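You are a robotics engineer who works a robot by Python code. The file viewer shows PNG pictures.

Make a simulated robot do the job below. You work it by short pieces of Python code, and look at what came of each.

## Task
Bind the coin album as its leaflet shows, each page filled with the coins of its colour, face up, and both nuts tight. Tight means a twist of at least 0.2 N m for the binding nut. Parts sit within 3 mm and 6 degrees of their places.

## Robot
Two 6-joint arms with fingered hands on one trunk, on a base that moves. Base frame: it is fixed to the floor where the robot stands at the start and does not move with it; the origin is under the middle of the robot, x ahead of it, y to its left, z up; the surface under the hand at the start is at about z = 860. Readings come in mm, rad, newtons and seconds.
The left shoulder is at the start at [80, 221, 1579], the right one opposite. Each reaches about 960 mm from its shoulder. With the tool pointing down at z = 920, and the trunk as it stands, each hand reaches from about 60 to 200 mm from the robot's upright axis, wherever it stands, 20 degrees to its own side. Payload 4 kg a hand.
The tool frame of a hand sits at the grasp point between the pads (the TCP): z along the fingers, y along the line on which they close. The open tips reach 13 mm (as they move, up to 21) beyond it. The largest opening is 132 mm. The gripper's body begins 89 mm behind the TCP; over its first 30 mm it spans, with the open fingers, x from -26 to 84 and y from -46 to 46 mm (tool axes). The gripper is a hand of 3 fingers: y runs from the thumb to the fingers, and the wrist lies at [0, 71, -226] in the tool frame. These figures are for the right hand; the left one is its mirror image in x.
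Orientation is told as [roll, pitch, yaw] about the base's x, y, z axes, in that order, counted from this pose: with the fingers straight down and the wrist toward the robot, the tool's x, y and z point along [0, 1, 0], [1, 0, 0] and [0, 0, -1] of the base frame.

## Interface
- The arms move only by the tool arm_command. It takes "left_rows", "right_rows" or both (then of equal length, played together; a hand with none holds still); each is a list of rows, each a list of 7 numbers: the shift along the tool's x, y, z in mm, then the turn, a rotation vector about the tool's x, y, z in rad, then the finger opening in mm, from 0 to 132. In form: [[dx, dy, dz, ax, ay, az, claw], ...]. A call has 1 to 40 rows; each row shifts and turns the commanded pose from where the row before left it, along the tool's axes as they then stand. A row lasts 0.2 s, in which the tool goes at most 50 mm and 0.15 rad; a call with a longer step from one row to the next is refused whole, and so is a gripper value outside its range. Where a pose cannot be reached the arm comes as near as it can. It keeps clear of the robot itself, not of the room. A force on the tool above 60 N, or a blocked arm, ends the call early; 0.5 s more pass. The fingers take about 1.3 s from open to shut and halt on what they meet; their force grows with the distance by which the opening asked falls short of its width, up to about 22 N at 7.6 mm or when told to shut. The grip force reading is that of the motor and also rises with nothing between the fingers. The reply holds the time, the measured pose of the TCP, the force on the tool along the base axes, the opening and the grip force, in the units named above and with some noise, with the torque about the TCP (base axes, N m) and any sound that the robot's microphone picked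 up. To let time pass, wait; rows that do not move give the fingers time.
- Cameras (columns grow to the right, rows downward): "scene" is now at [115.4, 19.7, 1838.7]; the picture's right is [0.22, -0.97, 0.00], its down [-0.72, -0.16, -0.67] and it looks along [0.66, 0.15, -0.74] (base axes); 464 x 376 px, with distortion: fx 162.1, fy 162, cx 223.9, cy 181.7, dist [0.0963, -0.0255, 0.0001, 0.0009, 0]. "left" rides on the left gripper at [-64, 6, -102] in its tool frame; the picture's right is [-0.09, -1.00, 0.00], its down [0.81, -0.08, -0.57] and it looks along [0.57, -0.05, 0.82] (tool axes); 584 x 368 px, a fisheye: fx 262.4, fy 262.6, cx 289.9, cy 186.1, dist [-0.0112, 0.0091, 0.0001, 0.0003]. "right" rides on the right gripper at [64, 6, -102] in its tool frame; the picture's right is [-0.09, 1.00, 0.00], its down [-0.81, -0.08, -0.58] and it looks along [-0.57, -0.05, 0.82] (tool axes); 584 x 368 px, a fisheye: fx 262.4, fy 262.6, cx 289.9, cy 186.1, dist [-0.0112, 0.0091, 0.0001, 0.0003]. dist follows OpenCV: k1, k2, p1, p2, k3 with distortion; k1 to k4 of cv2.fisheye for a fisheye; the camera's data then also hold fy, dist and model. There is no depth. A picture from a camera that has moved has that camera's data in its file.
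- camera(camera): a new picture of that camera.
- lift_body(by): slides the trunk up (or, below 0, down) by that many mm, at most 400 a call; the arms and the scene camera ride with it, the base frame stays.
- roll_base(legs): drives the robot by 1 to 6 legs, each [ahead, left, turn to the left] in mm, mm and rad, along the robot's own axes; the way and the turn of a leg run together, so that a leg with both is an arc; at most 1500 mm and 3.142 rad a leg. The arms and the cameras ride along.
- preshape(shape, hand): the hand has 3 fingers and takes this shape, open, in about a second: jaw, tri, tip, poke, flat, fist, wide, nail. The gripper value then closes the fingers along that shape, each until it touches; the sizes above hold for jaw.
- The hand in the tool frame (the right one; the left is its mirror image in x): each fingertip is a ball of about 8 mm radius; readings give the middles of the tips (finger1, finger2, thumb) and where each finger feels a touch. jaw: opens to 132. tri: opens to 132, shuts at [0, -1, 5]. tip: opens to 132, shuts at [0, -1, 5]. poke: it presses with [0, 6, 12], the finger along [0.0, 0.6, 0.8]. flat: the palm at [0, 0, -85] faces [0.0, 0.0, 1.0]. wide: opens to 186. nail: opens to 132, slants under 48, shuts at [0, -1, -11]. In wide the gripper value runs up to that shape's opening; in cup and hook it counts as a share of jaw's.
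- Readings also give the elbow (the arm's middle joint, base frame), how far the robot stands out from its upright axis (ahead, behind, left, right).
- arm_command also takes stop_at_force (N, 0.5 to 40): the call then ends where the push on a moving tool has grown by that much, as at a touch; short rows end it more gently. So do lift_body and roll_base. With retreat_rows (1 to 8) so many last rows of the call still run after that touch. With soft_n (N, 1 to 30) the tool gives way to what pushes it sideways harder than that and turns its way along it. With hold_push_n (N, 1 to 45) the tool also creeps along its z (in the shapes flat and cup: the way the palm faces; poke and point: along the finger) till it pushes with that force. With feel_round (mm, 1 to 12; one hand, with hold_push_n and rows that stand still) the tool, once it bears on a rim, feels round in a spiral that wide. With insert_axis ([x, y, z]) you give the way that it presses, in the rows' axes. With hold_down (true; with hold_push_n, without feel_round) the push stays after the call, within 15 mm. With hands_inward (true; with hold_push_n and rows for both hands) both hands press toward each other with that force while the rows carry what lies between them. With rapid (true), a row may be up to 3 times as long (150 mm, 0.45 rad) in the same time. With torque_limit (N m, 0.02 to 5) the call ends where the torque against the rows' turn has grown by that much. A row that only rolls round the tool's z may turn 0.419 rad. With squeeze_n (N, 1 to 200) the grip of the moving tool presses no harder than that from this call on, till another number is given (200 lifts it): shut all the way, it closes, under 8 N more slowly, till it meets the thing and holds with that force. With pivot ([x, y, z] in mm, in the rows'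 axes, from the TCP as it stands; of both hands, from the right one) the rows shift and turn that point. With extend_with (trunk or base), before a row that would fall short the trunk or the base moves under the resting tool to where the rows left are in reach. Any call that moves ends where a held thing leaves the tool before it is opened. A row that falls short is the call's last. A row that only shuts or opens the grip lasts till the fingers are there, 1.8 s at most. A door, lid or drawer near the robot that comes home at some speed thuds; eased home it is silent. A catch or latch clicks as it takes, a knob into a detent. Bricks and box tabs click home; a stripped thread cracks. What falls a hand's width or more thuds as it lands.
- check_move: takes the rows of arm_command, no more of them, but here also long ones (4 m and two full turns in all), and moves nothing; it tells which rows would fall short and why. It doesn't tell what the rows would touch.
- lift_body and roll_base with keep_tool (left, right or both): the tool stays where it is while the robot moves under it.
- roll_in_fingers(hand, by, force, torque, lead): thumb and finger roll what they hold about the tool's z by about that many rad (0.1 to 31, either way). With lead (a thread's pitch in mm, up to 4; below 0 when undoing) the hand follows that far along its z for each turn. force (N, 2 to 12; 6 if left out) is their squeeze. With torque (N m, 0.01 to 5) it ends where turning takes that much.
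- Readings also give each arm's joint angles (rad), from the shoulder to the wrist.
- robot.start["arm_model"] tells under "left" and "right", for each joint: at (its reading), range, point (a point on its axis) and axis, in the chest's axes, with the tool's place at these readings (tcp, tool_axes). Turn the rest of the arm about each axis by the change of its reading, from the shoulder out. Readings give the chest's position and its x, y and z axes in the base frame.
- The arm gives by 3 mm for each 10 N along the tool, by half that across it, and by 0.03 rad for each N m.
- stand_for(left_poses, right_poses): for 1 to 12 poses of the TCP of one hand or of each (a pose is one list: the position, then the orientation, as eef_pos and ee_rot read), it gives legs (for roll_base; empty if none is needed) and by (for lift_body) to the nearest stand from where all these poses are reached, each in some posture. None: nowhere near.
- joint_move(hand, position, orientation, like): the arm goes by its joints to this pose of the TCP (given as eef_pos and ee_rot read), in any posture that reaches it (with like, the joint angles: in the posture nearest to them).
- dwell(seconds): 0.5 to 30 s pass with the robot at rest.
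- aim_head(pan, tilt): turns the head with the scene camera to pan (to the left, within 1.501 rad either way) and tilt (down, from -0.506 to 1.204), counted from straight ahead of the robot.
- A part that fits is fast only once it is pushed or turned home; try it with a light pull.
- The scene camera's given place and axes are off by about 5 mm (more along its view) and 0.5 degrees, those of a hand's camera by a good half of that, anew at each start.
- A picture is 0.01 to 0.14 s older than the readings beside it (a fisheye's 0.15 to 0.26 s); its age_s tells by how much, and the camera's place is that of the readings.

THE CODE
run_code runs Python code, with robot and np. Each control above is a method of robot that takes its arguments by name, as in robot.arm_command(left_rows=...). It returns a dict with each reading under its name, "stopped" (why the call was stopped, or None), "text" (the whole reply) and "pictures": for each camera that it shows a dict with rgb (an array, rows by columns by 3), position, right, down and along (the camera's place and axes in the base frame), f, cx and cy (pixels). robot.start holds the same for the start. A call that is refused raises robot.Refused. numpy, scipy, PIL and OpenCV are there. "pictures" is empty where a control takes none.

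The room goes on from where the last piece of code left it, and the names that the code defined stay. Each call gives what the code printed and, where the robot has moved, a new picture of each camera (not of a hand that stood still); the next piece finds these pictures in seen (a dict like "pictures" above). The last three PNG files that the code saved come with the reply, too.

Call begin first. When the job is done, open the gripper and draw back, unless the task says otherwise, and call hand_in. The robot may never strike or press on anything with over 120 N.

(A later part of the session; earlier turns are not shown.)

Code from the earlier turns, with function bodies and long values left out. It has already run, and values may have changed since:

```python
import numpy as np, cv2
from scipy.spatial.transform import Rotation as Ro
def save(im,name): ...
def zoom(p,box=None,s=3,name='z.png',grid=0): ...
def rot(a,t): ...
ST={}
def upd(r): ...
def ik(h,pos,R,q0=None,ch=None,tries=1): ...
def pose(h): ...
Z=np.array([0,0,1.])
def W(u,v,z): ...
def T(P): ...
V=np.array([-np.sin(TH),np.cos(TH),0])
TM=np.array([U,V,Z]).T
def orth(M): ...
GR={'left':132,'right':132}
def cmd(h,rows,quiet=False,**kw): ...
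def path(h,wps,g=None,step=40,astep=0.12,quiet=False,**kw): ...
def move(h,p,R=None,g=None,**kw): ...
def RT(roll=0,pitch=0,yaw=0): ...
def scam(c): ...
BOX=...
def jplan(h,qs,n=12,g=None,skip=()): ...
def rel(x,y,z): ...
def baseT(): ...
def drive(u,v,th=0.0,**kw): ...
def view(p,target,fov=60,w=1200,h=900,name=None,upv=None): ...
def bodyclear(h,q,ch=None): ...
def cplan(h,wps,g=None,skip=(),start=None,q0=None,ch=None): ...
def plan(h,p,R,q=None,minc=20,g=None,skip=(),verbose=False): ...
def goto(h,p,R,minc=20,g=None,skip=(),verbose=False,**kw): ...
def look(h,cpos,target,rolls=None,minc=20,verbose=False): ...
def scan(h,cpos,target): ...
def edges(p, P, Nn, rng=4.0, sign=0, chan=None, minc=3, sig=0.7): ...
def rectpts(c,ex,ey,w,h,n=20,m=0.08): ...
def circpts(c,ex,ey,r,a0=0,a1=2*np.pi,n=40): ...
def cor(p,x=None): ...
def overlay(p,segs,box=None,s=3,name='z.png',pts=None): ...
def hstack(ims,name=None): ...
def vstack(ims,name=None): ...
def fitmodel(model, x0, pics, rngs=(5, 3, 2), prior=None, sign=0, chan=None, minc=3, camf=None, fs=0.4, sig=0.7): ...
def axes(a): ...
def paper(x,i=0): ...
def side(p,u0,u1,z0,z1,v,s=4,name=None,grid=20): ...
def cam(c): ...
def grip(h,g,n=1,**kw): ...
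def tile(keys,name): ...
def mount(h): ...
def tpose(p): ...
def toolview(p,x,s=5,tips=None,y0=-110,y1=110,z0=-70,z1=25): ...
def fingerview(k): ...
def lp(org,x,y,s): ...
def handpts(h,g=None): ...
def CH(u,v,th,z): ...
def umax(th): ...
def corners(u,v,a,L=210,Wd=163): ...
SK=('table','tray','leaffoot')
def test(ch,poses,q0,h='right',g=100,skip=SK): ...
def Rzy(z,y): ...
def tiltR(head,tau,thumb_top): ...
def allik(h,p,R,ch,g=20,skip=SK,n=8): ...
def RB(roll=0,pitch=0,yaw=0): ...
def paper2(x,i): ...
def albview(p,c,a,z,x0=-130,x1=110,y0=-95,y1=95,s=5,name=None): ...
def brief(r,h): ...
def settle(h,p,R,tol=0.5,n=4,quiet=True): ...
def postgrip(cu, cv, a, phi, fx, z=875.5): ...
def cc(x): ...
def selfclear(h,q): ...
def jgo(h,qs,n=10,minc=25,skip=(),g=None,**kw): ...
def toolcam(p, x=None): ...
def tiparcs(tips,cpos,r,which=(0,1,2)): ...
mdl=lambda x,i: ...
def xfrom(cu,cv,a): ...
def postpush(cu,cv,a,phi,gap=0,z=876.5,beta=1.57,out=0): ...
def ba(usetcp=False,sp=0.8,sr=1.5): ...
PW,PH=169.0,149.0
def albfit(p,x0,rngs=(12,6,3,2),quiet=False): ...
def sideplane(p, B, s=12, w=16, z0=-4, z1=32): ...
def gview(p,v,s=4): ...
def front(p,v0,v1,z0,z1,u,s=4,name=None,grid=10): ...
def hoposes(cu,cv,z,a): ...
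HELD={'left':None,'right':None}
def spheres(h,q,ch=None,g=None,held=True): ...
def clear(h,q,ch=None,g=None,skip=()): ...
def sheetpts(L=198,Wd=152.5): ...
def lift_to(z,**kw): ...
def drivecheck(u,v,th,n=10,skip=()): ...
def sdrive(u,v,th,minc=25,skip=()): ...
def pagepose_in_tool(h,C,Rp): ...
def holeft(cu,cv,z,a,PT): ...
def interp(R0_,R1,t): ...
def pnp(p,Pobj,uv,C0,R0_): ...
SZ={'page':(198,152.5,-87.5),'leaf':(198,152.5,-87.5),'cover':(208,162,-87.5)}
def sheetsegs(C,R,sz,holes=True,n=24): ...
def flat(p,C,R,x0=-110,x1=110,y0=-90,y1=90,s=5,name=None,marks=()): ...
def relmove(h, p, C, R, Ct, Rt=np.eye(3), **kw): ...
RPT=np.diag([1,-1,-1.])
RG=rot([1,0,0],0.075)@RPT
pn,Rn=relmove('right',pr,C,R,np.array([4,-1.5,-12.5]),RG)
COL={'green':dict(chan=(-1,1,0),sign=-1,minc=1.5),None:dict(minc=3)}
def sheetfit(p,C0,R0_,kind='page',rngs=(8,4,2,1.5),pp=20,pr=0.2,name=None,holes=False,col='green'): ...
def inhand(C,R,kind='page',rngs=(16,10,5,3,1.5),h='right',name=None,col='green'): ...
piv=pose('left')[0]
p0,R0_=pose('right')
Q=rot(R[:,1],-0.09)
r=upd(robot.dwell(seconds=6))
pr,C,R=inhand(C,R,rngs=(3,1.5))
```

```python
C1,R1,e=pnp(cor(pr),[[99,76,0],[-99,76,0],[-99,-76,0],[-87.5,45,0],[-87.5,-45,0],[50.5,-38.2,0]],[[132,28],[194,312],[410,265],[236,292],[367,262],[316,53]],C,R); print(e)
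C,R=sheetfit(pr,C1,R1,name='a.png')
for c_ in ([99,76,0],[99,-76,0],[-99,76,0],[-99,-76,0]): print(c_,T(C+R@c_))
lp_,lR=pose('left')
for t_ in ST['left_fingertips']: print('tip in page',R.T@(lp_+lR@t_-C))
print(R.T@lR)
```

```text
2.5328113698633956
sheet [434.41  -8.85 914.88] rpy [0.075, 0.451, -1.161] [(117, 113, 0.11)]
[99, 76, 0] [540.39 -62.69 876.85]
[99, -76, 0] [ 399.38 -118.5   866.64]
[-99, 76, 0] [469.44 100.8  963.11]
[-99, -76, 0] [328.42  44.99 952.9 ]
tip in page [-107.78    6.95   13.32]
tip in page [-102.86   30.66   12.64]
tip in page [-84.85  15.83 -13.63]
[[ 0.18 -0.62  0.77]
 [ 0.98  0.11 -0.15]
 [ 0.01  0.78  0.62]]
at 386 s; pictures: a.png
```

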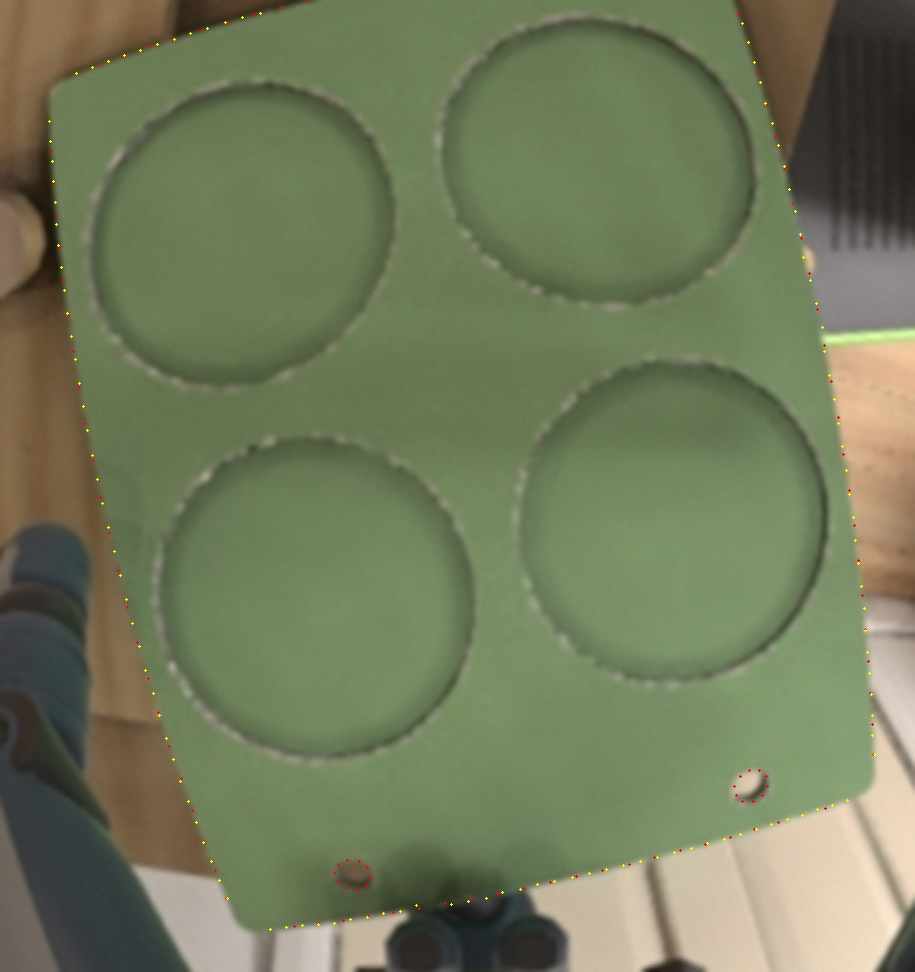

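```python
move('right',pose('right')[0]+Z*20,g=170)
lp_,lR=pose('left'); tt=np.array([0,-16.3,4.4]); piv=lp_+lR@tt
Rn=R@np.array([[0,1,0],[0,0,1],[1,0,0.]]).T
Rn=rot(R[:,2],-0.08)@Rn
print(R.T@Rn)
wps=[(piv-interp(lR,Rn,t)@tt-R[:,0]*2*t,interp(lR,Rn,t)) for t in np.linspace(0,1,9)[1:]]
HELD['left']=None; print(cplan('left',wps))
r=path('left',wps[:4],step=2,astep=0.03,g=16)
pr=scam('right'); C,R=sheetfit(pr,C,R,rngs=(12,6,3,1.5)); lp_,lR=pose('left')
for t_ in ST['left_fingertips']: print('tip in page',R.T@(lp_+lR@t_-C))
```

```text
t=387.1 right T=[424.7 -10.6 970. ] rpy=[0.0, -0.091, -2.822] F=[-0.3 -0.5 -0.4] w=169.0 gf=0.0 
[[ 0.08 -0.    1.  ]
 [ 1.   -0.   -0.08]
 [-0.    1.   -0.  ]]
{'err': np.float64(0.0), 'margin': np.float64(0.25), 'clear': (33.6, 'table', 10), 'q': array([ 0.01,  0.16,  0.  ,  1.62,  0.43, -1.76, -1.55]), 'jump': np.float64(0.11)}
t=390.0 left T=[417.3  75.6 959. ] rpy=[0.033, -1.453, -1.342] F=[ 0.5 -1.1  0. ] w=16.6 gf=0.0 
sheet [434.68 -12.95 914.02] rpy [0.075, 0.437, -1.163] [(116, 115, 0.1)]
tip in page [-101.      7.88   19.44]
tip in page [-97.67  31.84  18.23]
tip in page [-89.8   18.3  -14.84]
at 391 s; pictures: scene, right, left
```

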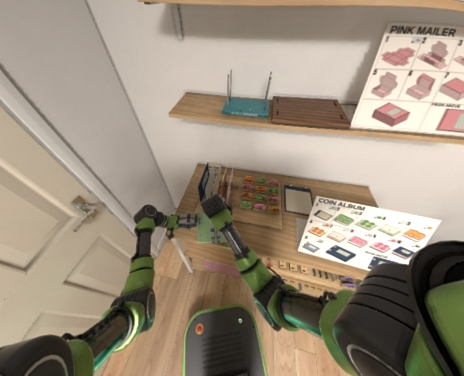

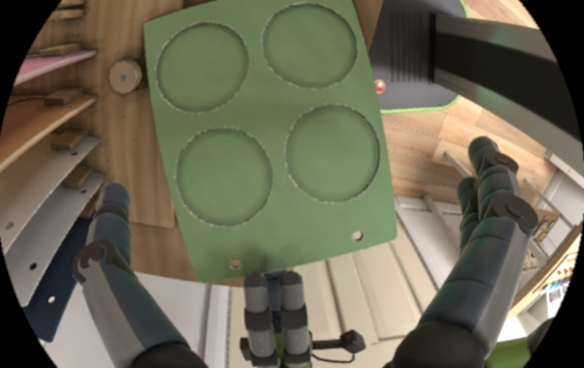

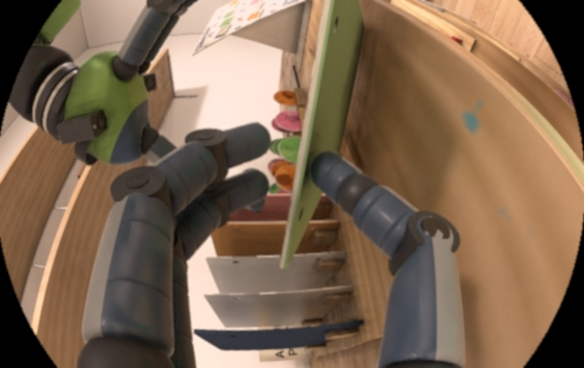

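```python
upd(robot.preshape(shape='jaw',hand='right')); grip('right',20,quiet=True)
tg=C+R@[95,-25,0]; Rr=RT(0,0,np.pi+0.38)
print(T(tg),cplan('right',[(tg+Z*80,Rr),(tg+Z*30,Rr)],skip=('table','tray')))
path('right',[(tg+Z*80,Rr),(tg+Z*32,Rr)],step=20)
r=cmd('right',[[0,0,1,0,0,0,20]]*22,stop_at_force=2)
pr=scam('right'); pl=cam('left')
```

```text
[ 445.65 -101.12  872.13] {'err': np.float64(0.0), 'margin': np.float64(0.11), 'clear': (75.2, 'nut1', 5), 'q': array([-0.29, -0.08,  0.  ,  1.9 , -0.18, -1.16, -2.86]), 'jump': np.float64(0.07)}
t=396.1 right T=[447.5 -99.9 902.4] rpy=[0.003, -0.001, -2.761] F=[ 0.7  1.3 -0.6] w=20.0 gf=0.1 
t=400.5 right T=[ 448.3 -101.2  887.9] rpy=[0.003, 0.0, -2.761] F=[-0.6 -1.3  1.4] w=19.3 gf=0.1 STOP stopped in row 19 (right hand): the force on the tool changed by as much as was asked; the commanded pose now  right_touch=[None, None, [-4.9, -19.5, 15.1]]
at 401 s; pictures: scene, right
```

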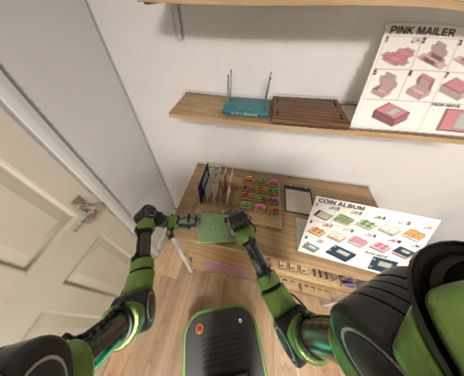

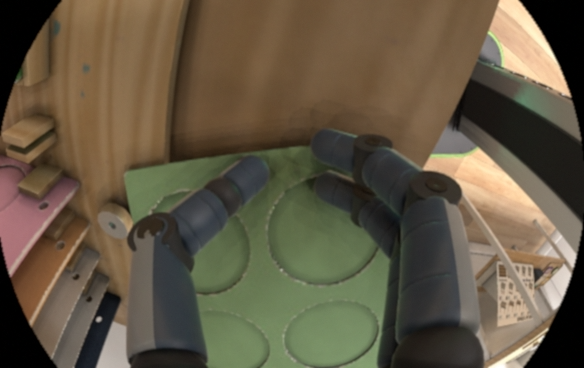

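```python
lp_,lR=pose('left'); piv=lp_+lR@tt
wps=[(piv+R[:,0]*8-lR@tt,lR)]+[(piv+R[:,0]*(8+2*t)-interp(lR,Rn,t)@tt,interp(lR,Rn,t)) for t in np.linspace(0,1,5)[1:]]
r=path('left',wps,step=2,astep=0.03,g=16)
pl=scam('left'); zoom(pl,None,2,'a.png')
lp_,lR=pose('left')
for t_ in ST['left_fingertips']: print('tip in page',R.T@(lp_+lR@t_-C))
```

```text
t=404.6 left T=[421.9  62.3 955.7] rpy=[0.071, -1.117, -1.326] F=[-0.5  1.  -0.1] w=17.6 gf=0.1  left_touch=[None, None, [-1.0, -8.1, 4.2]]
tip in page [-80.67   6.07  21.65]
tip in page [-78.98  30.21  20.56]
tip in page [-81.51  17.84 -13.17]
at 405 s; pictures: scene, left, a.png
```

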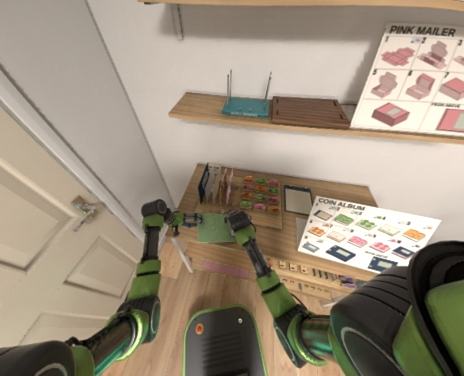

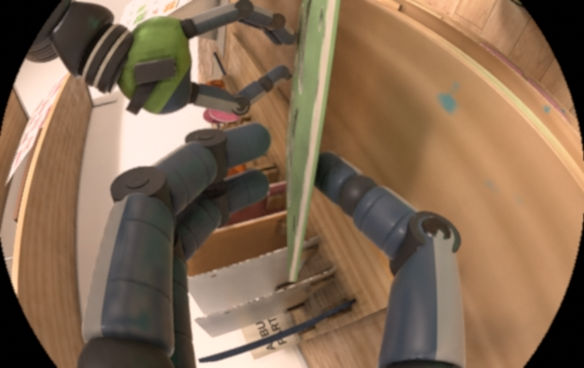

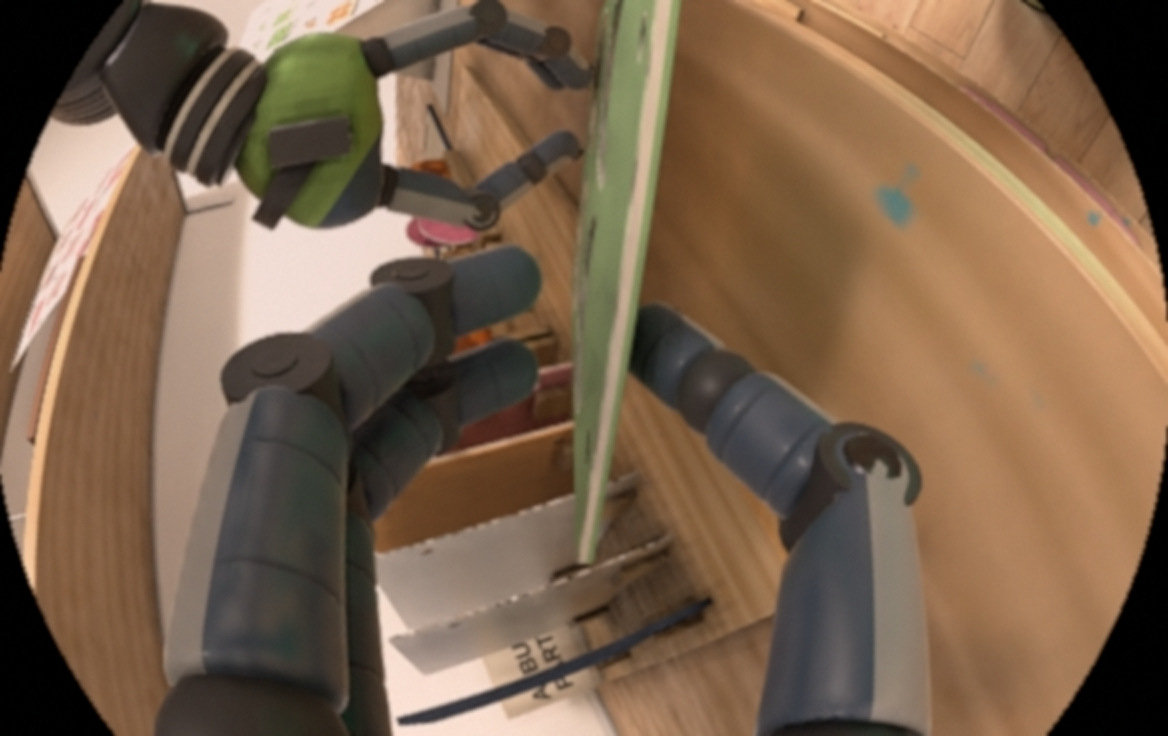

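```python
r=cmd('left',[[0,-2,0,0,0,0,12],[0,-2,0,0,0,0,8],[0,-2,0,0,0,0,4]]+[[0,0,0,0,0,0,0]]*4); print(r['left_fingertips'])
move('right',pose('right')[0]+Z*50,step=15)
goto('right',W(435,-40,1020),RT(0,0,np.pi+0.35),g=132,minc=10)
pr=scam('right'); C,R=sheetfit(pr,C,R,rngs=(12,6,3,1.5),name='a.png'); lp_,lR=pose('left')
for t_ in ST['left_fingertips']: print('tip in page',R.T@(lp_+lR@t_-C))
PT=pagepose_in_tool('left',C,R); HELD['left']=PT[0]+sheetpts()@PT[1].T
```

```text
t=407.0 left T=[419.3  64.5 947.8] rpy=[0.068, -1.117, -1.325] F=[0.1 0.3 0.1] w=12.1 gf=21.8  left_touch=[[-11.0, 2.3, 3.1], [13.0, 1.9, 1.8], [-0.3, -1.8, 0.2]]
[[-12.1, 7.4, 2.9], [12.0, 7.9, 2.0], [0.1, -7.3, -0.6]]
t=408.4 right T=[ 447.7 -101.3  939. ] rpy=[0.002, 0.0, -2.761] F=[ 0.2 -0.1 -0.3] w=20.6 gf=0.1 
t=409.7 right T=[ 433.5  -37.3 1019. ] rpy=[-0.001, 0.004, -2.79] F=[-0.5  0.6  0.3] w=131.6 gf=0.1 
sheet [435.14 -16.26 914.94] rpy [0.074, 0.441, -1.167] [(135, 130, 0.1)]
tip in page [-84.56   4.47   1.43]
tip in page [-82.71  28.91   1.99]
tip in page [-86.27  16.55 -14.52]
at 410 s; pictures: scene, right, left, a.png
```

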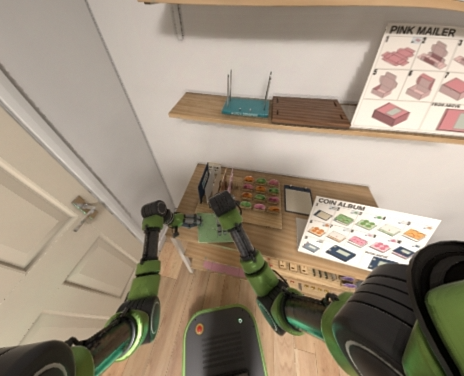

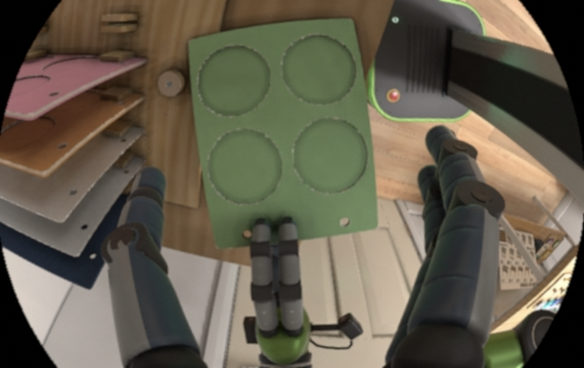

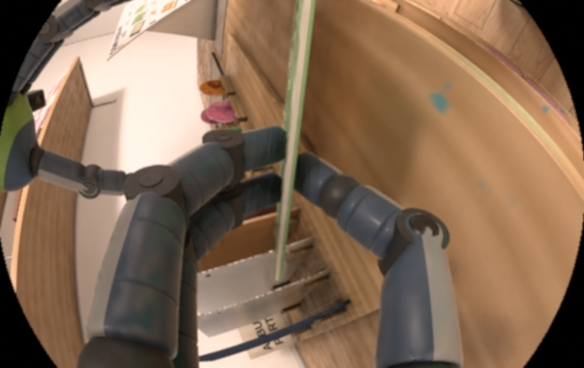

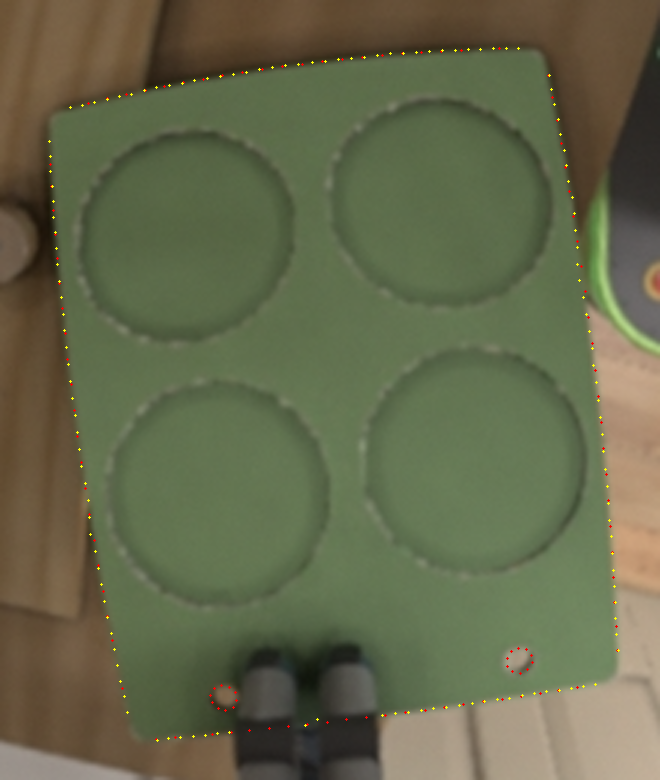

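```python
def Hpose(cu,cv,a,tau,y=15,z=886,depth=13):
    ex,ey=axes(a); P=W(cu,cv,z)+ex*(-99+depth)+ey*y
    R=tiltR(a-np.pi/2,tau,False); return P-R@[0,0,4],R
HELD['left']=None
BOX0=dict(BOX)
CU=(613.5,682,751,820); CV=(-150,-232,-314)
del BOX['coins']
for i,u_ in enumerate(CU):
    for j,v_ in enumerate(CV):
        BOX[f'c{i}{j}']=([u_-3,v_-32,860],[u_+3,v_+32,920]); BOX[f'c{i}{j}t']=([u_-3,v_-24,860],[u_+3,v_+24,934]); BOX[f'hold{i}{j}']=([u_-8,v_-37,860],[u_+8,v_+37,892])
for cu,cv,a in ((768,-505,0.84),(768,-515,0.9),(770,-520,0.8),(775,-530,0.85)):
    print(cu,cv,a,corners(cu,cv,a).min(0),corners(cu,cv,a).max(0))
    for bu,bv,th,z in ((90,-300,0,1450),(60,-200,0.2,1450)):
        ch=CH(bu,bv,th,z); o=[]
        for tau,zz in ((0.5,886),(0.2,945)):
            p_,R_=Hpose(cu,cv,a,tau,z=zz); e,q,m=ik('left',p_,R_,[-0.5,0.3,0,1.2,0.3,-1.5,-0.5],ch); o.append((round(float(e),1),round(float(m),2),clear('left',q,ch,g=0,skip=SK+('other',))))
        print('   ',bu,bv,th,o)
```

```text
768 -505 0.84 [ 635.41 -635.77] [ 900.59 -374.23]
    90 -300 0 [(0.0, 0.82, (-16.0, 'c02t', 12)), (0.0, 1.06, (-1.0, 'c02t', 12))]
    60 -200 0.2 [(4.5, 0.18, (-15.4, 'c02t', 12)), (0.0, 0.78, (-1.0, 'c02t', 12))]
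768 -515 0.9 [ 635.09 -644.11] [ 900.91 -385.89]
    90 -300 0 [(0.0, 0.83, (-3.4, 'c02t', 12)), (0.0, 1.08, (6.1, 'c02t', 12))]
    60 -200 0.2 [(7.9, 0.18, (-3.9, 'c02t', 12)), (0.0, 0.75, (6.1, 'c02t', 12))]
770 -520 0.8 [ 637.9  -651.62] [ 902.1  -388.38]
    90 -300 0 [(0.0, 0.83, (-9.9, 'c02t', 12)), (0.0, 1.06, (-0.3, 'c02t', 12))]
    60 -200 0.2 [(14.4, 0.18, (-10.3, 'c02t', 12)), (0.0, 0.67, (-0.3, 'c02t', 12))]
775 -530 0.85 [ 642.33 -660.53] [ 907.67 -399.47]
    90 -300 0 [(0.0, 0.85, (2.7, 'c02t', 12)), (0.0, 1.08, (7.1, 'c02t', 12))]
    60 -200 0.2 [(20.9, 0.18, (-0.8, 'c02t', 12)), (0.0, 0.6, (7.1, 'c02t', 12))]
at 410 s; pictures: none, as the robot has not moved
```

```python
def handpts(h,g=None):
    if g is None: g=GR[h]
    sx=1 if h=='right' else -1
    o=g/2+8; d=min(o+15,30+g*0.3) if g<132 else o-8; k=38+g*0.17; zt=5 if g<135 else 5-(g-135)*0.36
    L=[[12,o,zt,8],[-12,o,zt,8],[0,-o,zt,8],[12,d,zt-23,10],[-12,d,zt-23,10],[0,-d,zt-23,11],[12,k,-50,12],[-12,k,-50,12],[0,-k-3,-48,13],
       [64*sx,6,-110,22],[40*sx,6,-120,14],[0,15,-158,38],[0,43,-192,42],[0,71,-226,52]]
    L+=[[x,y,z,19] for x in(-10,10) for y in(-28,28) for z in(-103,-121)]
    return np.array(L,float)
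def Hpose(cu,cv,a,tau,y=15,z=886,depth=13,skew=0.2,roll=0):
    ex,ey=axes(a); P=W(cu,cv,z)+ex*(-99+depth)+ey*y
    R=rot(ex,roll)@rot(ey,tau)@tiltR(a-np.pi/2-skew,0,False); return P-R@[0,0,4],R
for a in (0.85,1.0,1.15,1.3):
  for cu,cv in ((765,-510),(765,-530),(785,-520),(785,-540)):
    o=[]; ch=CH(95,-320,0,1440)
    for tau,zz in ((0.5,886),(0.2,945)):
        p_,R_=Hpose(cu,cv,a,tau,z=zz); e,q,m=ik('left',p_,R_,[-0.5,0.3,0,1.2,0.3,-1.5,-0.5],ch); o.append((round(float(e),1),round(float(m),2),clear('left',q,ch,g=0,skip=SK+('other',))))
    print(a,cu,cv,o)
```

```text
0.85 765 -510 [(0.0, 0.73, (-6.8, 'c02', 15)), (0.0, 0.94, (-4.8, 'c02t', 15))]
0.85 765 -530 [(0.0, 0.75, (7.4, 'c02', 15)), (0.0, 0.96, (10.8, 'c02t', 19))]
0.85 785 -520 [(0.0, 0.76, (-3.5, 'c12', 19)), (0.0, 0.96, (2.2, 'c12t', 19))]
0.85 785 -540 [(0.0, 0.78, (7.3, 'c12', 19)), (0.0, 0.98, (14.2, 'c12t', 19))]
1.0 765 -510 [(0.0, 0.76, (-7.3, 'c02', 19)), (0.0, 1.0, (-0.5, 'c02t', 19))]
1.0 765 -530 [(0.0, 0.78, (12.5, 'c02', 19)), (0.0, 1.02, (17.1, 'c02', 19))]
1.0 785 -520 [(0.0, 0.79, (11.1, 'c02t', 11)), (0.0, 1.02, (14.7, 'c02t', 19))]
1.0 785 -540 [(0.0, 0.81, (23.5, 'c02t', 11)), (0.0, 1.04, (28.3, 'c02t', 11))]
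1.15 765 -510 [(0.0, 0.79, (18.1, 'c02', 19)), (0.0, 1.03, (23.8, 'c02', 19))]
1.15 765 -530 [(0.0, 0.8, (12.0, 'leaf11', 13)), (0.0, 1.05, (21.2, 'leaf9', 12))]
1.15 785 -520 [(0.0, 0.81, (25.9, 'c02', 19)), (0.0, 1.05, (29.1, 'c02', 19))]
1.15 785 -540 [(0.0, 0.83, (8.8, 'leafs4', 9)), (0.0, 1.06, (14.6, 'leafs6', 9))]
1.3 765 -510 [(0.0, 0.8, (-2.7, 'leaf10', 13)), (0.0, 1.03, (4.4, 'leaf8', 12))]
1.3 765 -530 [(0.0, 0.81, (-22.7, 'leaf10', 13)), (0.0, 1.03, (-15.6, 'leaf8', 12))]
1.3 785 -520 [(0.0, 0.82, (-9.3, 'leaf11', 13)), (0.0, 1.05, (-2.8, 'leaf9', 12))]
1.3 785 -540 [(0.0, 0.84, (-26.8, 'leaf11', 13)), (0.0, 1.05, (-21.2, 'leaf10', 13))]
at 410 s; pictures: none, as the robot has not moved
```

```python
def postccw(cu,cv,a,phi,rev=False,gap=0,z=876.5,beta=1.0):
    ex,ey=axes(a); C=W(cu,cv,z); o=(11.0+gap)*np.sin(beta); l=45+11.0*np.cos(beta)
    A=C+ex*(-87.5+o)+ey*l; B=C+ex*(-87.5-o)-ey*l
    Th,Fi=(B,A) if rev else (A,B)
    D=np.linalg.norm(Fi-Th); g=np.sqrt(D*D-144)-17.2
    th=np.array([0,-g/2-9.1,4.0]); fi=np.array([12,g/2+8.1,4.8]); at=(fi-th)/np.linalg.norm(fi-th); mt=(fi+th)/2
    zt=np.array([0,0,1.])-at*at[2]; zt/=np.linalg.norm(zt); Bt=np.array([np.cross(at,zt),at,zt]).T
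    aw=(Fi-Th)/D; dw=np.cross(Z,aw)*(-1 if rev else 1)
    zw=-Z*np.cos(phi)+dw*np.sin(phi); Bw=np.array([np.cross(aw,zw),aw,zw]).T
    R=Bw@Bt.T; return (Th+Fi)/2-R@mt,R,g
SA=[(-1.58,746,-466,0),(-1.35,756,-487,0),(-1.1,766,-504,0),(-0.8,776,-514,0),(-0.5,783,-520,0.1),(-0.2,785,-524,0.22),(-0.05,785,-524,0.25)]
SB=[(-0.2,785,-524,0.1),(0.0,785,-525,0.1),(0.3,785,-526,0.1),(0.7,785,-527,0.05),(1.12,785,-528,0)]
def row(ch,S,rev,q):
    o=[]
    for a,u_,v_,phi in S:
        p_,R_,g=postccw(u_,v_,a,phi,rev); e,q,m=ik('right',p_,R_,q,ch); c_=clear('right',q,ch,g=90,skip=SK+('other',)); o.append(f"e{e:.0f} m{m:.2f} c{c_[0]:.0f}{c_[1][:4]}")
    return ' | '.join(o)
for bu,bv,th,z in ((68,-60,0.6,1430),(68,-120,0.6,1430),(62,-120,0.8,1440)): print('A',bu,bv,th,z,row(CH(bu,bv,th,z),SA,False,[1.1,0.6,0,0.9,-0.6,-1.2,-1.6]))
for bu,bv,th,z in ((68,-120,0.6,1470),(68,-180,0.6,1480),(62,-200,0.8,1480),(68,-120,0.6,1520),(62,-160,0.8,1520)): print('B',bu,bv,th,z,row(CH(bu,bv,th,z),SB,True,[0.9,0.6,0,0.8,-0.2,-1.9,-0.2]))
```

```text
A 68 -60 0.6 1430 e0 m0.47 c38wall | e0 m0.59 c45wall | e0 m0.74 c48hold | e0 m0.75 c33hold | e0 m0.42 c30hold | e0 m0.06 c30hold | e17 m0.00 c22c22
A 68 -120 0.6 1430 e0 m0.47 c38wall | e0 m0.59 c45wall | e0 m0.71 c48hold | e0 m0.82 c33hold | e0 m0.51 c30hold | e0 m0.17 c30hold | e1 m0.00 c31c22
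A 62 -120 0.8 1440 e0 m0.53 c38wall | e0 m0.65 c45wall | e0 m0.76 c48hold | e0 m0.76 c33hold | e0 m0.43 c30hold | e0 m0.09 c30hold | e13 m0.00 c24c22
B 68 -120 0.6 1470 e11 m0.18 c43wall | e0 m0.17 c40c32t | e16 m0.00 c41shel | e35 m0.00 c51shel | e49 m0.00 c60shel
B 68 -180 0.6 1480 e5 m0.18 c36wall | e3 m0.00 c30shel | e20 m0.00 c37shel | e40 m0.00 c47shel | e55 m0.00 c56shel
B 62 -200 0.8 1480 e0 m0.10 c29wall | e5 m0.00 c38c32t | e20 m0.00 c34leaf | e10 m0.00 c12leaf | e0 m0.14 c-2leaf
B 68 -120 0.6 1520 e28 m0.18 c43shel | e18 m0.18 c47shel | e0 m0.18 c41c22t | e17 m0.00 c44shel | e30 m0.00 c54shel
B 62 -160 0.8 1520 e19 m0.18 c38shel | e8 m0.18 c42shel | e7 m0.00 c27shel | e26 m0.00 c37shel | e39 m0.00 c47shel
at 410 s; pictures: none, as the robot has not moved
```

```python
SBa=[-0.2,0.05,0.3,0.6,0.85,1.12]
out=[]
for th in (0.6,):
  for bv in (-60,-130,-200):
    for z in (1440,1480,1520,1560,1585):
      for phi in (0.1,0.28):
        ch=CH(68,bv,th,z); q=[0.9,0.6,0,0.8,-0.2,-1.9,-0.2]; o=[]
        for a in SBa:
            p_,R_,g=postccw(785,-526,a,phi,True); e,q,m=ik('right',p_,R_,q,ch); c_=clear('right',q,ch,g=90,skip=SK+('other',))
            o.append(f"{c_[0]:3.0f}" if e<0.5 and m>0.03 else '  .')
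        if sum(x!='  .' for x in o)>=2: print(th,bv,z,phi,' '.join(o))
```

```text
0.6 -130 1560 0.1   .   .   .  54  46  24
at 410 s; pictures: none, as the robot has not moved
```

```python
def edgeccw(cu,cv,a,psi,gap=0,xt=15,zt_=869.5):
    ex,ey=axes(a); C=W(cu,cv,0)
    Fi=C+ex*(-87.5-2)+ey*(-34+gap)+Z*(875+24*np.sin(max(psi,0))); Th=C+ex*xt+ey*(-88-gap)+Z*zt_
    D=np.linalg.norm(Fi-Th); g=np.sqrt(D*D-144)-17.2
    th=np.array([0,-g/2-9.1,4.0]); fi=np.array([12,g/2+8.1,4.8]); at=(fi-th)/np.linalg.norm(fi-th); mt=(fi+th)/2
    zt=np.array([0,0,1.])-at*at[2]; zt/=np.linalg.norm(zt); Bt=np.array([np.cross(at,zt),at,zt]).T
    aw=(Fi-Th)/D; dw=np.cross(Z,aw); dw/=np.linalg.norm(dw); dn=np.cross(dw,aw)
    if dn[2]>0: dn=-dn
    zw=dn*np.cos(psi)+dw*np.sin(psi); Bw=np.array([np.cross(aw,zw),aw,zw]).T
    R=Bw@Bt.T; return (Th+Fi)/2-R@mt,R,g
for bu,bv,th,z in ((68,-60,0.6,1430),(68,0,0.6,1430),(68,-120,0.6,1480),(62,0,0.8,1450)):
  for psi in (0,0.25):
    ch=CH(bu,bv,th,z); q=[1.1,0.6,0,0.9,-0.6,-1.4,-1.3]; o=[]
    for a in SBa:
        p_,R_,g=edgeccw(785,-526,a,psi); e,q,m=ik('right',p_,R_,q,ch); c_=clear('right',q,ch,g=g,skip=SK+('other',)); o.append(f"e{e:.0f} m{m:.2f} c{c_[0]:.0f}{c_[1][:4]}")
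    print(bu,bv,th,z,psi,round(g),' | '.join(o))
```

```text
68 -60 0.6 1430 0 100 e0 m0.20 c33leaf | e0 m0.33 c27leaf | e0 m0.48 c14leaf | e0 m0.66 c-3leaf | e0 m0.64 c-18leaf | e0 m0.33 c-35leaf
68 -60 0.6 1430 0.25 100 e0 m0.22 c30leaf | e0 m0.30 c22leaf | e0 m0.41 c18leaf | e0 m0.57 c13leaf | e0 m0.63 c6leaf | e0 m0.36 c-1leaf
68 0 0.6 1430 0 100 e0 m0.32 c50leaf | e0 m0.44 c42leaf | e0 m0.59 c28leaf | e0 m0.64 c11leaf | e0 m0.59 c-5leaf | e0 m0.26 c-22leaf
68 0 0.6 1430 0.25 100 e9 m0.18 c70hold | e1 m0.18 c68leaf | e4 m0.00 c73shel | e12 m0.00 c70leaf | e17 m0.00 c65leaf | e21 m0.00 c59leaf
68 -120 0.6 1480 0 100 e0 m0.24 c16leaf | e0 m0.36 c8leaf | e0 m0.51 c-2leaf | e0 m0.69 c-18leaf | e0 m0.79 c-32leaf | e0 m0.47 c-48leaf
68 -120 0.6 1480 0.25 100 e0 m0.27 c34leaf | e0 m0.33 c18leaf | e0 m0.43 c8leaf | e0 m0.59 c0leaf | e0 m0.73 c-9leaf | e0 m0.51 c-18leaf
62 0 0.8 1450 0 100 e0 m0.44 c67leaf | e0 m0.44 c54leaf | e0 m0.41 c39leaf | e0 m0.37 c21leaf | e0 m0.33 c6leaf | e0 m0.20 c-11leaf
62 0 0.8 1450 0.25 100 e19 m0.18 c66hold | e12 m0.18 c74leaf | e5 m0.18 c73leaf | e1 m0.00 c72shel | e5 m0.00 c72leaf | e9 m0.00 c64leaf
at 410 s; pictures: none, as the robot has not moved
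```

```python
HELD['left']=PT[0]+sheetpts()@PT[1].T
goto('right',W(470,-230,1030),RT(0,0,2.6),g=90,minc=15)
lp_,lR=pose('left'); Q=rot(R[:,1],-0.35)
r=path('left',[(lp_+Z*35,lR),(lp_+Z*55+V*30,Q@lR)],step=8,astep=0.05)
r=upd(robot.dwell(seconds=1)); brief(r,'left')
for t in np.linspace(0,1,3):
    ch=CH(-51+t*117,-154+t*74,0.35+0.35*t,1450); print(ik('left',*pose('left'),ch=ch)[::2],ik('right',*pose('right'),ch=ch))
```

```text
t=412.3 right T=[ 470.  -233.5 1029.1] rpy=[-0.002, -0.001, 2.6] F=[-1.1  0.4 -0.4] w=90.3 gf=0.0 
t=415.1 left T=[ 420.4   95.1 1004.3] rpy=[0.476, -1.451, -1.748] F=[-0.6 -0.7 -0.9] w=8.6 gf=22.0  left_touch=[[-10.7, 1.3, 1.2], [12.1, 3.7, 2.2], [-0.5, -2.1, 3.7]]
t=416.1 left T=[ 420.5   95.1 1004.3] rpy=[0.474, -1.45, -1.741] F=[ 0.   0.3 -0.9] w=8.9 gf=22.2  left_touch=[[-11.7, 1.2, 1.8], [12.5, 3.3, 2.6], [-0.4, -2.8, 3.2]]
(np.float64(4.895748262591778e-13), np.float64(0.24416918856477499)) (np.float64(2.977116394057803e-13), array([-0.07,  0.02,  0.  ,  2.21, -0.57, -1.75, -2.42]), np.float64(0.261809114832249))
(np.float64(3.2112169509583656e-13), np.float64(0.2595629588088728)) (np.float64(3.2011468310546705e-13), array([ 0.21, -0.27,  0.  ,  2.48, -0.51, -1.7 , -2.49]), np.float64(0.08261813208962288))
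(np.float64(2.0709171422279054e-13), np.float64(0.27453011479519907)) (np.float64(33.096892454203704), array([ 0.63, -0.48,  0.  ,  2.57, -0.41, -1.56, -2.65]), np.float64(4.440892098500626e-16))
at 416 s; pictures: scene, right, left
```

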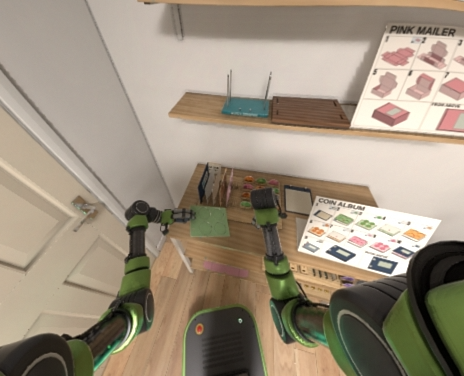

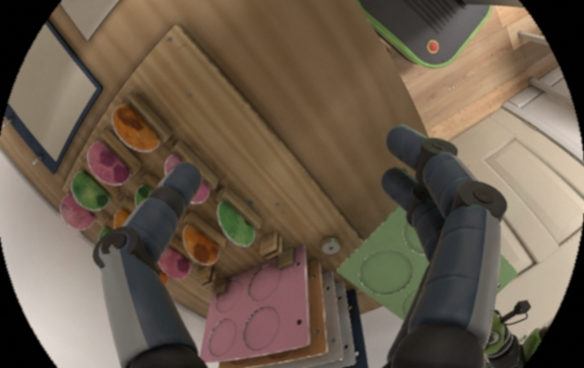

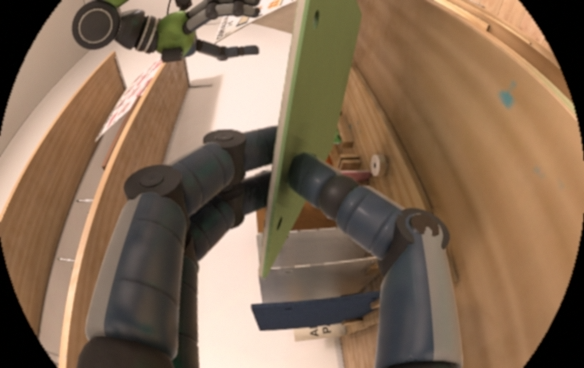

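```python
Qd=rot([1,0,0],0.3); HELD['left']=(HELD['left']-[0,0,3])@Qd.T+[0,0,3]; print(T(pose('left')[0]+HELD['left']@pose('left')[1].T).min(0))
goto('right',W(640,-290,1010),RT(0,0,2.2),g=90)
drive(-20,-80,0.7,keep_tool='both'); drive(64,-80,0.7,keep_tool='both'); lift_to(1432,keep_tool='both')
r=upd(robot.dwell(seconds=0.5)); brief(r,'left'); brief(r,'right'); print(r['right_elbow'],clear('right',r['right_joint angles']))
```

```text
[329.97 -98.52 931.15]
t=418.5 right T=[ 642.4 -290.8 1012.1] rpy=[0.001, -0.002, 2.2] F=[-0.9 -0.2 -0.4] w=90.3 gf=0.0 
base [-17.6  -84.54   0.69] None [588.0, 290.0, 311.0, 662.0]
base [ 60.98 -76.25   0.7 ] None [523.0, 290.0, 309.0, 613.0]
chest 1432.8 None
t=427.9 left T=[ 420.4   92.7 1003.5] rpy=[0.472, -1.446, -1.748] F=[-0.5 -0.3 -0.7] w=8.0 gf=22.8  left_touch=[[-11.0, 1.4, 2.0], [12.3, 2.5, 2.0], [-0.1, -3.0, 3.4]]
t=427.9 right T=[ 638.7 -292.8 1010.4] rpy=[0.002, -0.006, 2.196] F=[0.1 0.2 0. ] w=90.3 gf=0.0 
[366.4, 14.4, 1056.5] (64.4, 'c12t', 2)
at 428 s; pictures: scene, right
```

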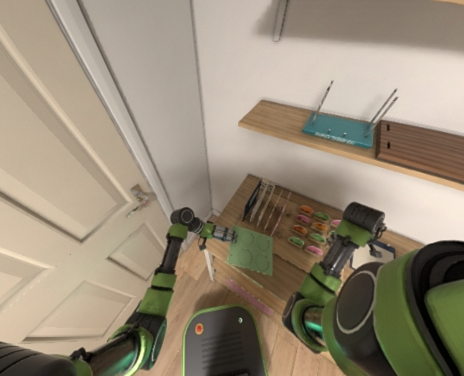

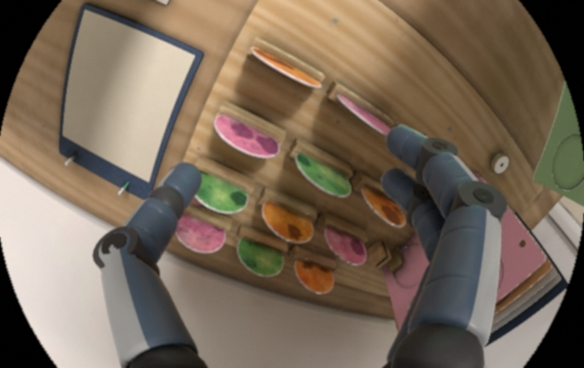

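```python
pg,Rg,g=postccw(746.5,-466,-1.584,0,z=877); print(g)
goto('right',W(780,-430,980),Rg,g=104,minc=15)
goto('right',pg+Z*35,Rg,minc=15,skip=SK); settle('right',pg+Z*35,Rg)
p=scam('right'); xe=albfit(p,xfrom(746.5,-466,-1.584)); c0=cc(xe)
pg,Rg,g=postccw(*c0,xe[3],0,z=877)
r=move('right',pg,Rg,step=5,stop_at_force=3); settle('right',pg,Rg,quiet=False)
r=cmd('right',[[0,0,0,0,0,0,86]]*4)
SA=[(-1.45,752,-478,0),(-1.3,758,-491,0),(-1.1,766,-504,0),(-0.8,776,-514,0),(-0.5,783,-520,0.1),(-0.2,785,-524,0.2)]
ps=[postccw(u_,v_,a,phi,z=877+10*phi)[:2] for a,u_,v_,phi in SA]; print(cplan('right',ps,skip=SK))
r=path('right',ps[:3],step=6,astep=0.04,stop_at_force=7)
p=scam('right'); xe=albfit(p,xfrom(766,-504,-1.14)); print(cc(xe))
```

```text
85.6571685943076
t=431.0 right T=[ 779.2 -428.7  980.6] rpy=[0.004, -0.007, 1.258] F=[0.4 0.2 0.4] w=104.0 gf=0.1 
t=432.2 right T=[ 841.7 -469.4  916.6] rpy=[0.001, -0.009, 1.266] F=[0.  0.  0.4] w=104.0 gf=0.1 
album [ 732.82 -465.52  865.39] -1.585 [(36, 36, 0.01)]
t=438.0 right T=[ 841.  -467.6  881.6] rpy=[-0.003, -0.007, 1.258] F=[-0.4 -0.1  0. ] w=104.0 gf=0.0 
settled [-2.18 -0.91  0.6 ]
t=442.0 right T=[ 838.  -469.3  882. ] rpy=[0.0, -0.004, 1.257] F=[ 0.  -0.3  0. ] w=85.7 gf=0.1 
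{'err': np.float64(0.0), 'margin': np.float64(0.05), 'clear': (30.0, 'hold32', 4), 'q': array([ 1.  ,  0.38,  0.  ,  1.31, -0.33, -1.02, -2.95]), 'jump': np.float64(0.12)}
t=445.2 right T=[ 848.5 -461.6  881.3] rpy=[-0.0, -0.016, 1.741] F=[ 0.5  0.9 -0.3] w=86.9 gf=0.1  right_touch=[[18.5, 52.5, 3.5], None, None]
album [ 752.1  -510.38  864.8 ] -0.786 [(1, 1, 0.0)]
[ 762.   -500.48]
at 446 s; pictures: scene, right
```

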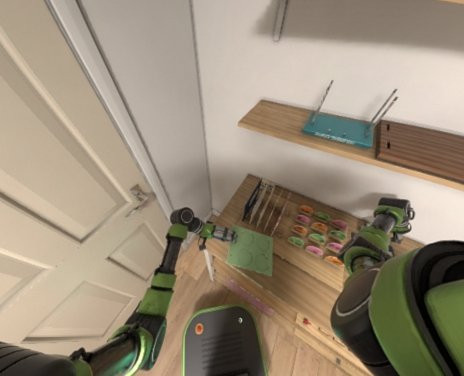

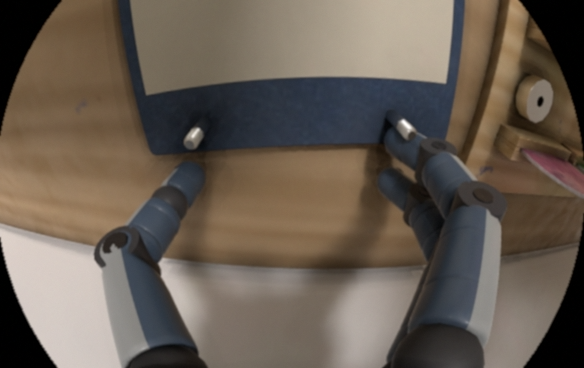

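```python
move('right',pose('right')[0]+Z*40,step=10)
p=scam('right')
def albsearch(p,x0):
    best=None
    for da in (-0.3,-0.15,0,0.15,0.3):
        for du,dv in ((0,0),(12,0),(-12,0),(0,12),(0,-12)):
            try: x,q,E=fitmodel(paper,np.r_[x0[0]+du,x0[1]+dv,864.8,x0[3]+da,PW,PH],[cor(p)],sign=-1,prior=[99,99,2,9,0.01,0.01],rngs=(25,10,4,2),minc=8)
            except Exception: continue
            if best is None or q[0][1]>best[0]: best=(q[0][1],x,q)
        if best and best[0]>60: break
    print('album',best[1][:3],round(best[1][3],3),best[2],'centre',cc(best[1])); return best[1]
xe=albsearch(p,xfrom(752,-485,-1.35))
```

```text
t=447.0 right T=[ 849.  -460.3  921. ] rpy=[-0.0, -0.016, 1.741] F=[-1.2 -0.5  1.3] w=85.6 gf=0.1 
album [ 724.29 -472.65  865.21] -1.446 [(29, 29, 0.0)] centre [ 738.19 -470.92]
at 448 s; pictures: scene, right
```

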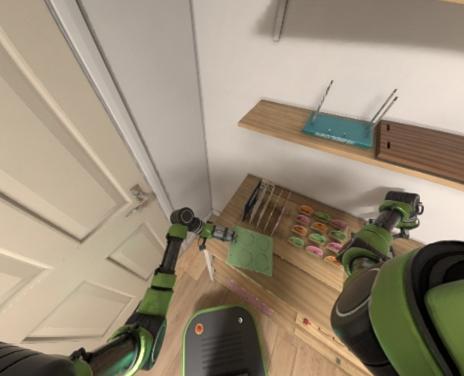

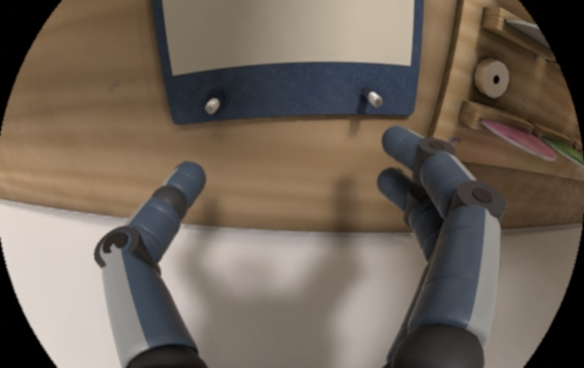

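```python
c0=cc(xe); pg,Rg,g=postccw(*c0,xe[3],0,z=877,beta=1.5,gap=4); print(g)
move('right',pg+Z*35,Rg,g=77); settle('right',pg+Z*35,Rg)
r=move('right',pg,Rg,step=5,stop_at_force=3)
pa=scam('right')
SA=[(-1.43,740,-473,0),(-1.3,747,-484,0),(-1.15,756,-496,0),(-1.0,764,-505,0),(-0.8,773,-513,0),(-0.5,782,-520,0.1),(-0.15,785,-524,0.2)]
ps=[postccw(u_,v_,a,phi,z=877+10*phi,beta=1.5)[:2] for a,u_,v_,phi in SA]
r=path('right',ps[:3],step=5,astep=0.03,stop_at_force=7)
p=scam('right'); xe=albsearch(p,xfrom(756,-496,-1.19)); save(pa['rgb'],'a.png')
```

```text
78.37215995203312
t=449.1 right T=[ 829.6 -464.   918.1] rpy=[-0.002, -0.011, 1.254] F=[ 0.2 -0.4  0.3] w=76.8 gf=0.0 
t=453.2 right T=[ 831.5 -462.6  882.9] rpy=[0.0, -0.008, 1.254] F=[-0.4  0.  -0.1] w=76.8 gf=0.0 
t=457.4 right T=[ 841.6 -458.3  879.5] rpy=[0.002, -0.014, 1.627] F=[-0.6 -0.5 -0.4] w=76.1 gf=0.1  right_touch=[[17.6, 47.1, 2.8], None, [-4.5, -41.1, 4.2]]
album [ 739.67 -492.85  865.19] 17.649 [(37, 37, 0.02)] centre [ 752.71 -487.78]
at 458 s; pictures: scene, right, a.png
```

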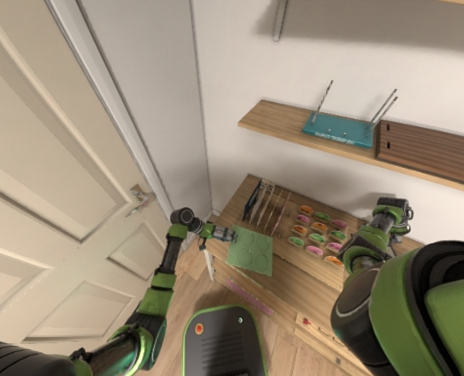

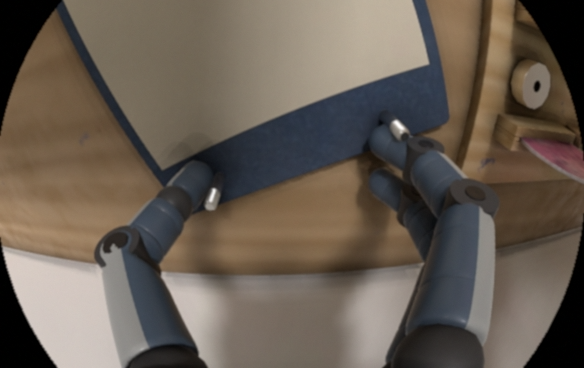

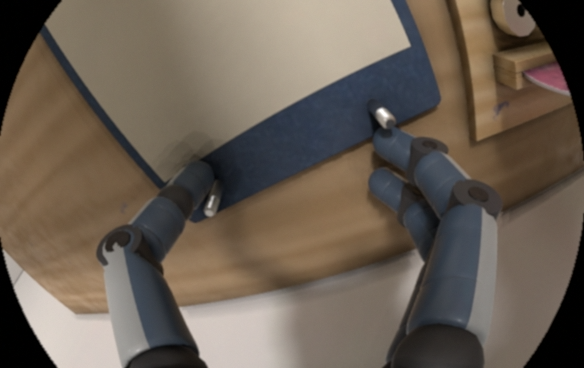

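```python
def wrap(a): return (a+np.pi)%(2*np.pi)-np.pi
xe[3]=wrap(xe[3]); c0=cc(xe)
def pc_(u_,v_,a,phi,s=-4):
    p_,R_,g=postccw(u_,v_,a,phi,z=877.5+10*phi,beta=1.5); return p_+axes(a)[1]*s,R_
ps=[pc_(*c0,xe[3]-0.0,0),pc_(757,-494,-1.08,0),pc_(763,-503,-0.95,0),pc_(770,-510,-0.8,0)]
r=path('right',ps,step=4,astep=0.03,stop_at_force=7)
p=scam('right'); xe=albsearch(p,xfrom(770,-508,-0.85)); xe[3]=wrap(xe[3]); print(corners(*cc(xe),xe[3],208,162))
```

```text
t=461.9 right T=[ 834.3 -443.9  883.3] rpy=[0.006, -0.007, 1.977] F=[ 0.3  0.5 -0.2] w=76.3 gf=0.0  right_touch=[[18.5, 44.8, 5.3], None, [-5.5, -43.8, 3.8]]
album [ 754.43 -514.04  865.75] -0.834 [(38, 38, 0.01)] centre [ 764.8  -504.63]
[[ 787.35 -374.75]
 [ 896.24 -494.7 ]
 [ 633.35 -514.57]
 [ 742.24 -634.51]]
at 462 s; pictures: scene, right
```

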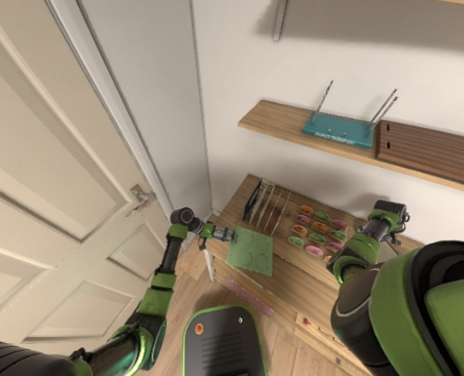

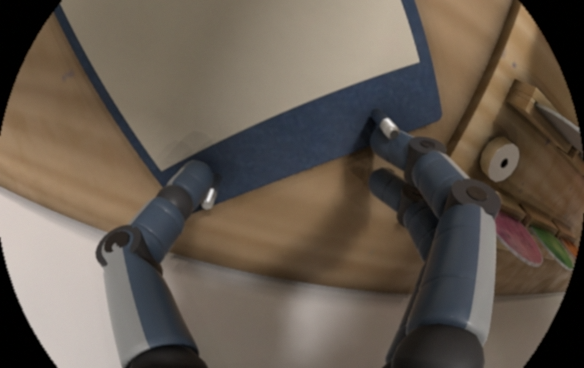

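```python
ps=[pc_(771,-511,-0.65,0.03,-3),pc_(776,-516,-0.45,0.1,-3),pc_(780,-521,-0.27,0.17,-2),pc_(783,-524,-0.1,0.22,-2)]
c_=cplan('right',ps,skip=SK); print(c_)
if c_['err']>0.5: ps=ps[:3]
r=path('right',ps,step=4,astep=0.03,stop_at_force=7)
p=scam('right'); xe=albsearch(p,xfrom(780,-520,-0.2)); xe[3]=wrap(xe[3]); c0=cc(xe)
p0,R0_=pose('right'); move('right',p0,rot(Z,-0.08)@R0_); move('right',p0+Z*45,rot(Z,-0.08)@R0_,step=12)
```

```text
{'err': np.float64(0.0), 'margin': np.float64(0.0), 'clear': (24.3, 'hold32', 4), 'q': array([ 1.  ,  0.34,  0.  ,  1.37, -0.32, -1.03, -3.  ]), 'jump': np.float64(0.11)}
t=469.3 right T=[ 793.3 -431.8  881.9] rpy=[0.221, 0.026, 2.685] F=[ 0.3  0.9 -0.2] w=76.3 gf=0.0  right_touch=[[18.6, 53.2, -1.3], None, None]
album [ 742.86 -538.8   865.96] -0.357 [(33, 33, 0.01)] centre [ 747.75 -525.68]
t=470.6 right T=[ 793.  -433.2  881. ] rpy=[0.221, 0.023, 2.606] F=[ 0.2  0.5 -0.2] w=77.0 gf=0.1 
t=472.0 right T=[ 793.2 -429.7  928.2] rpy=[0.221, 0.025, 2.608] F=[ 0.4  0.1 -0.1] w=77.0 gf=0.0
at 472 s; pictures: scene, right
```

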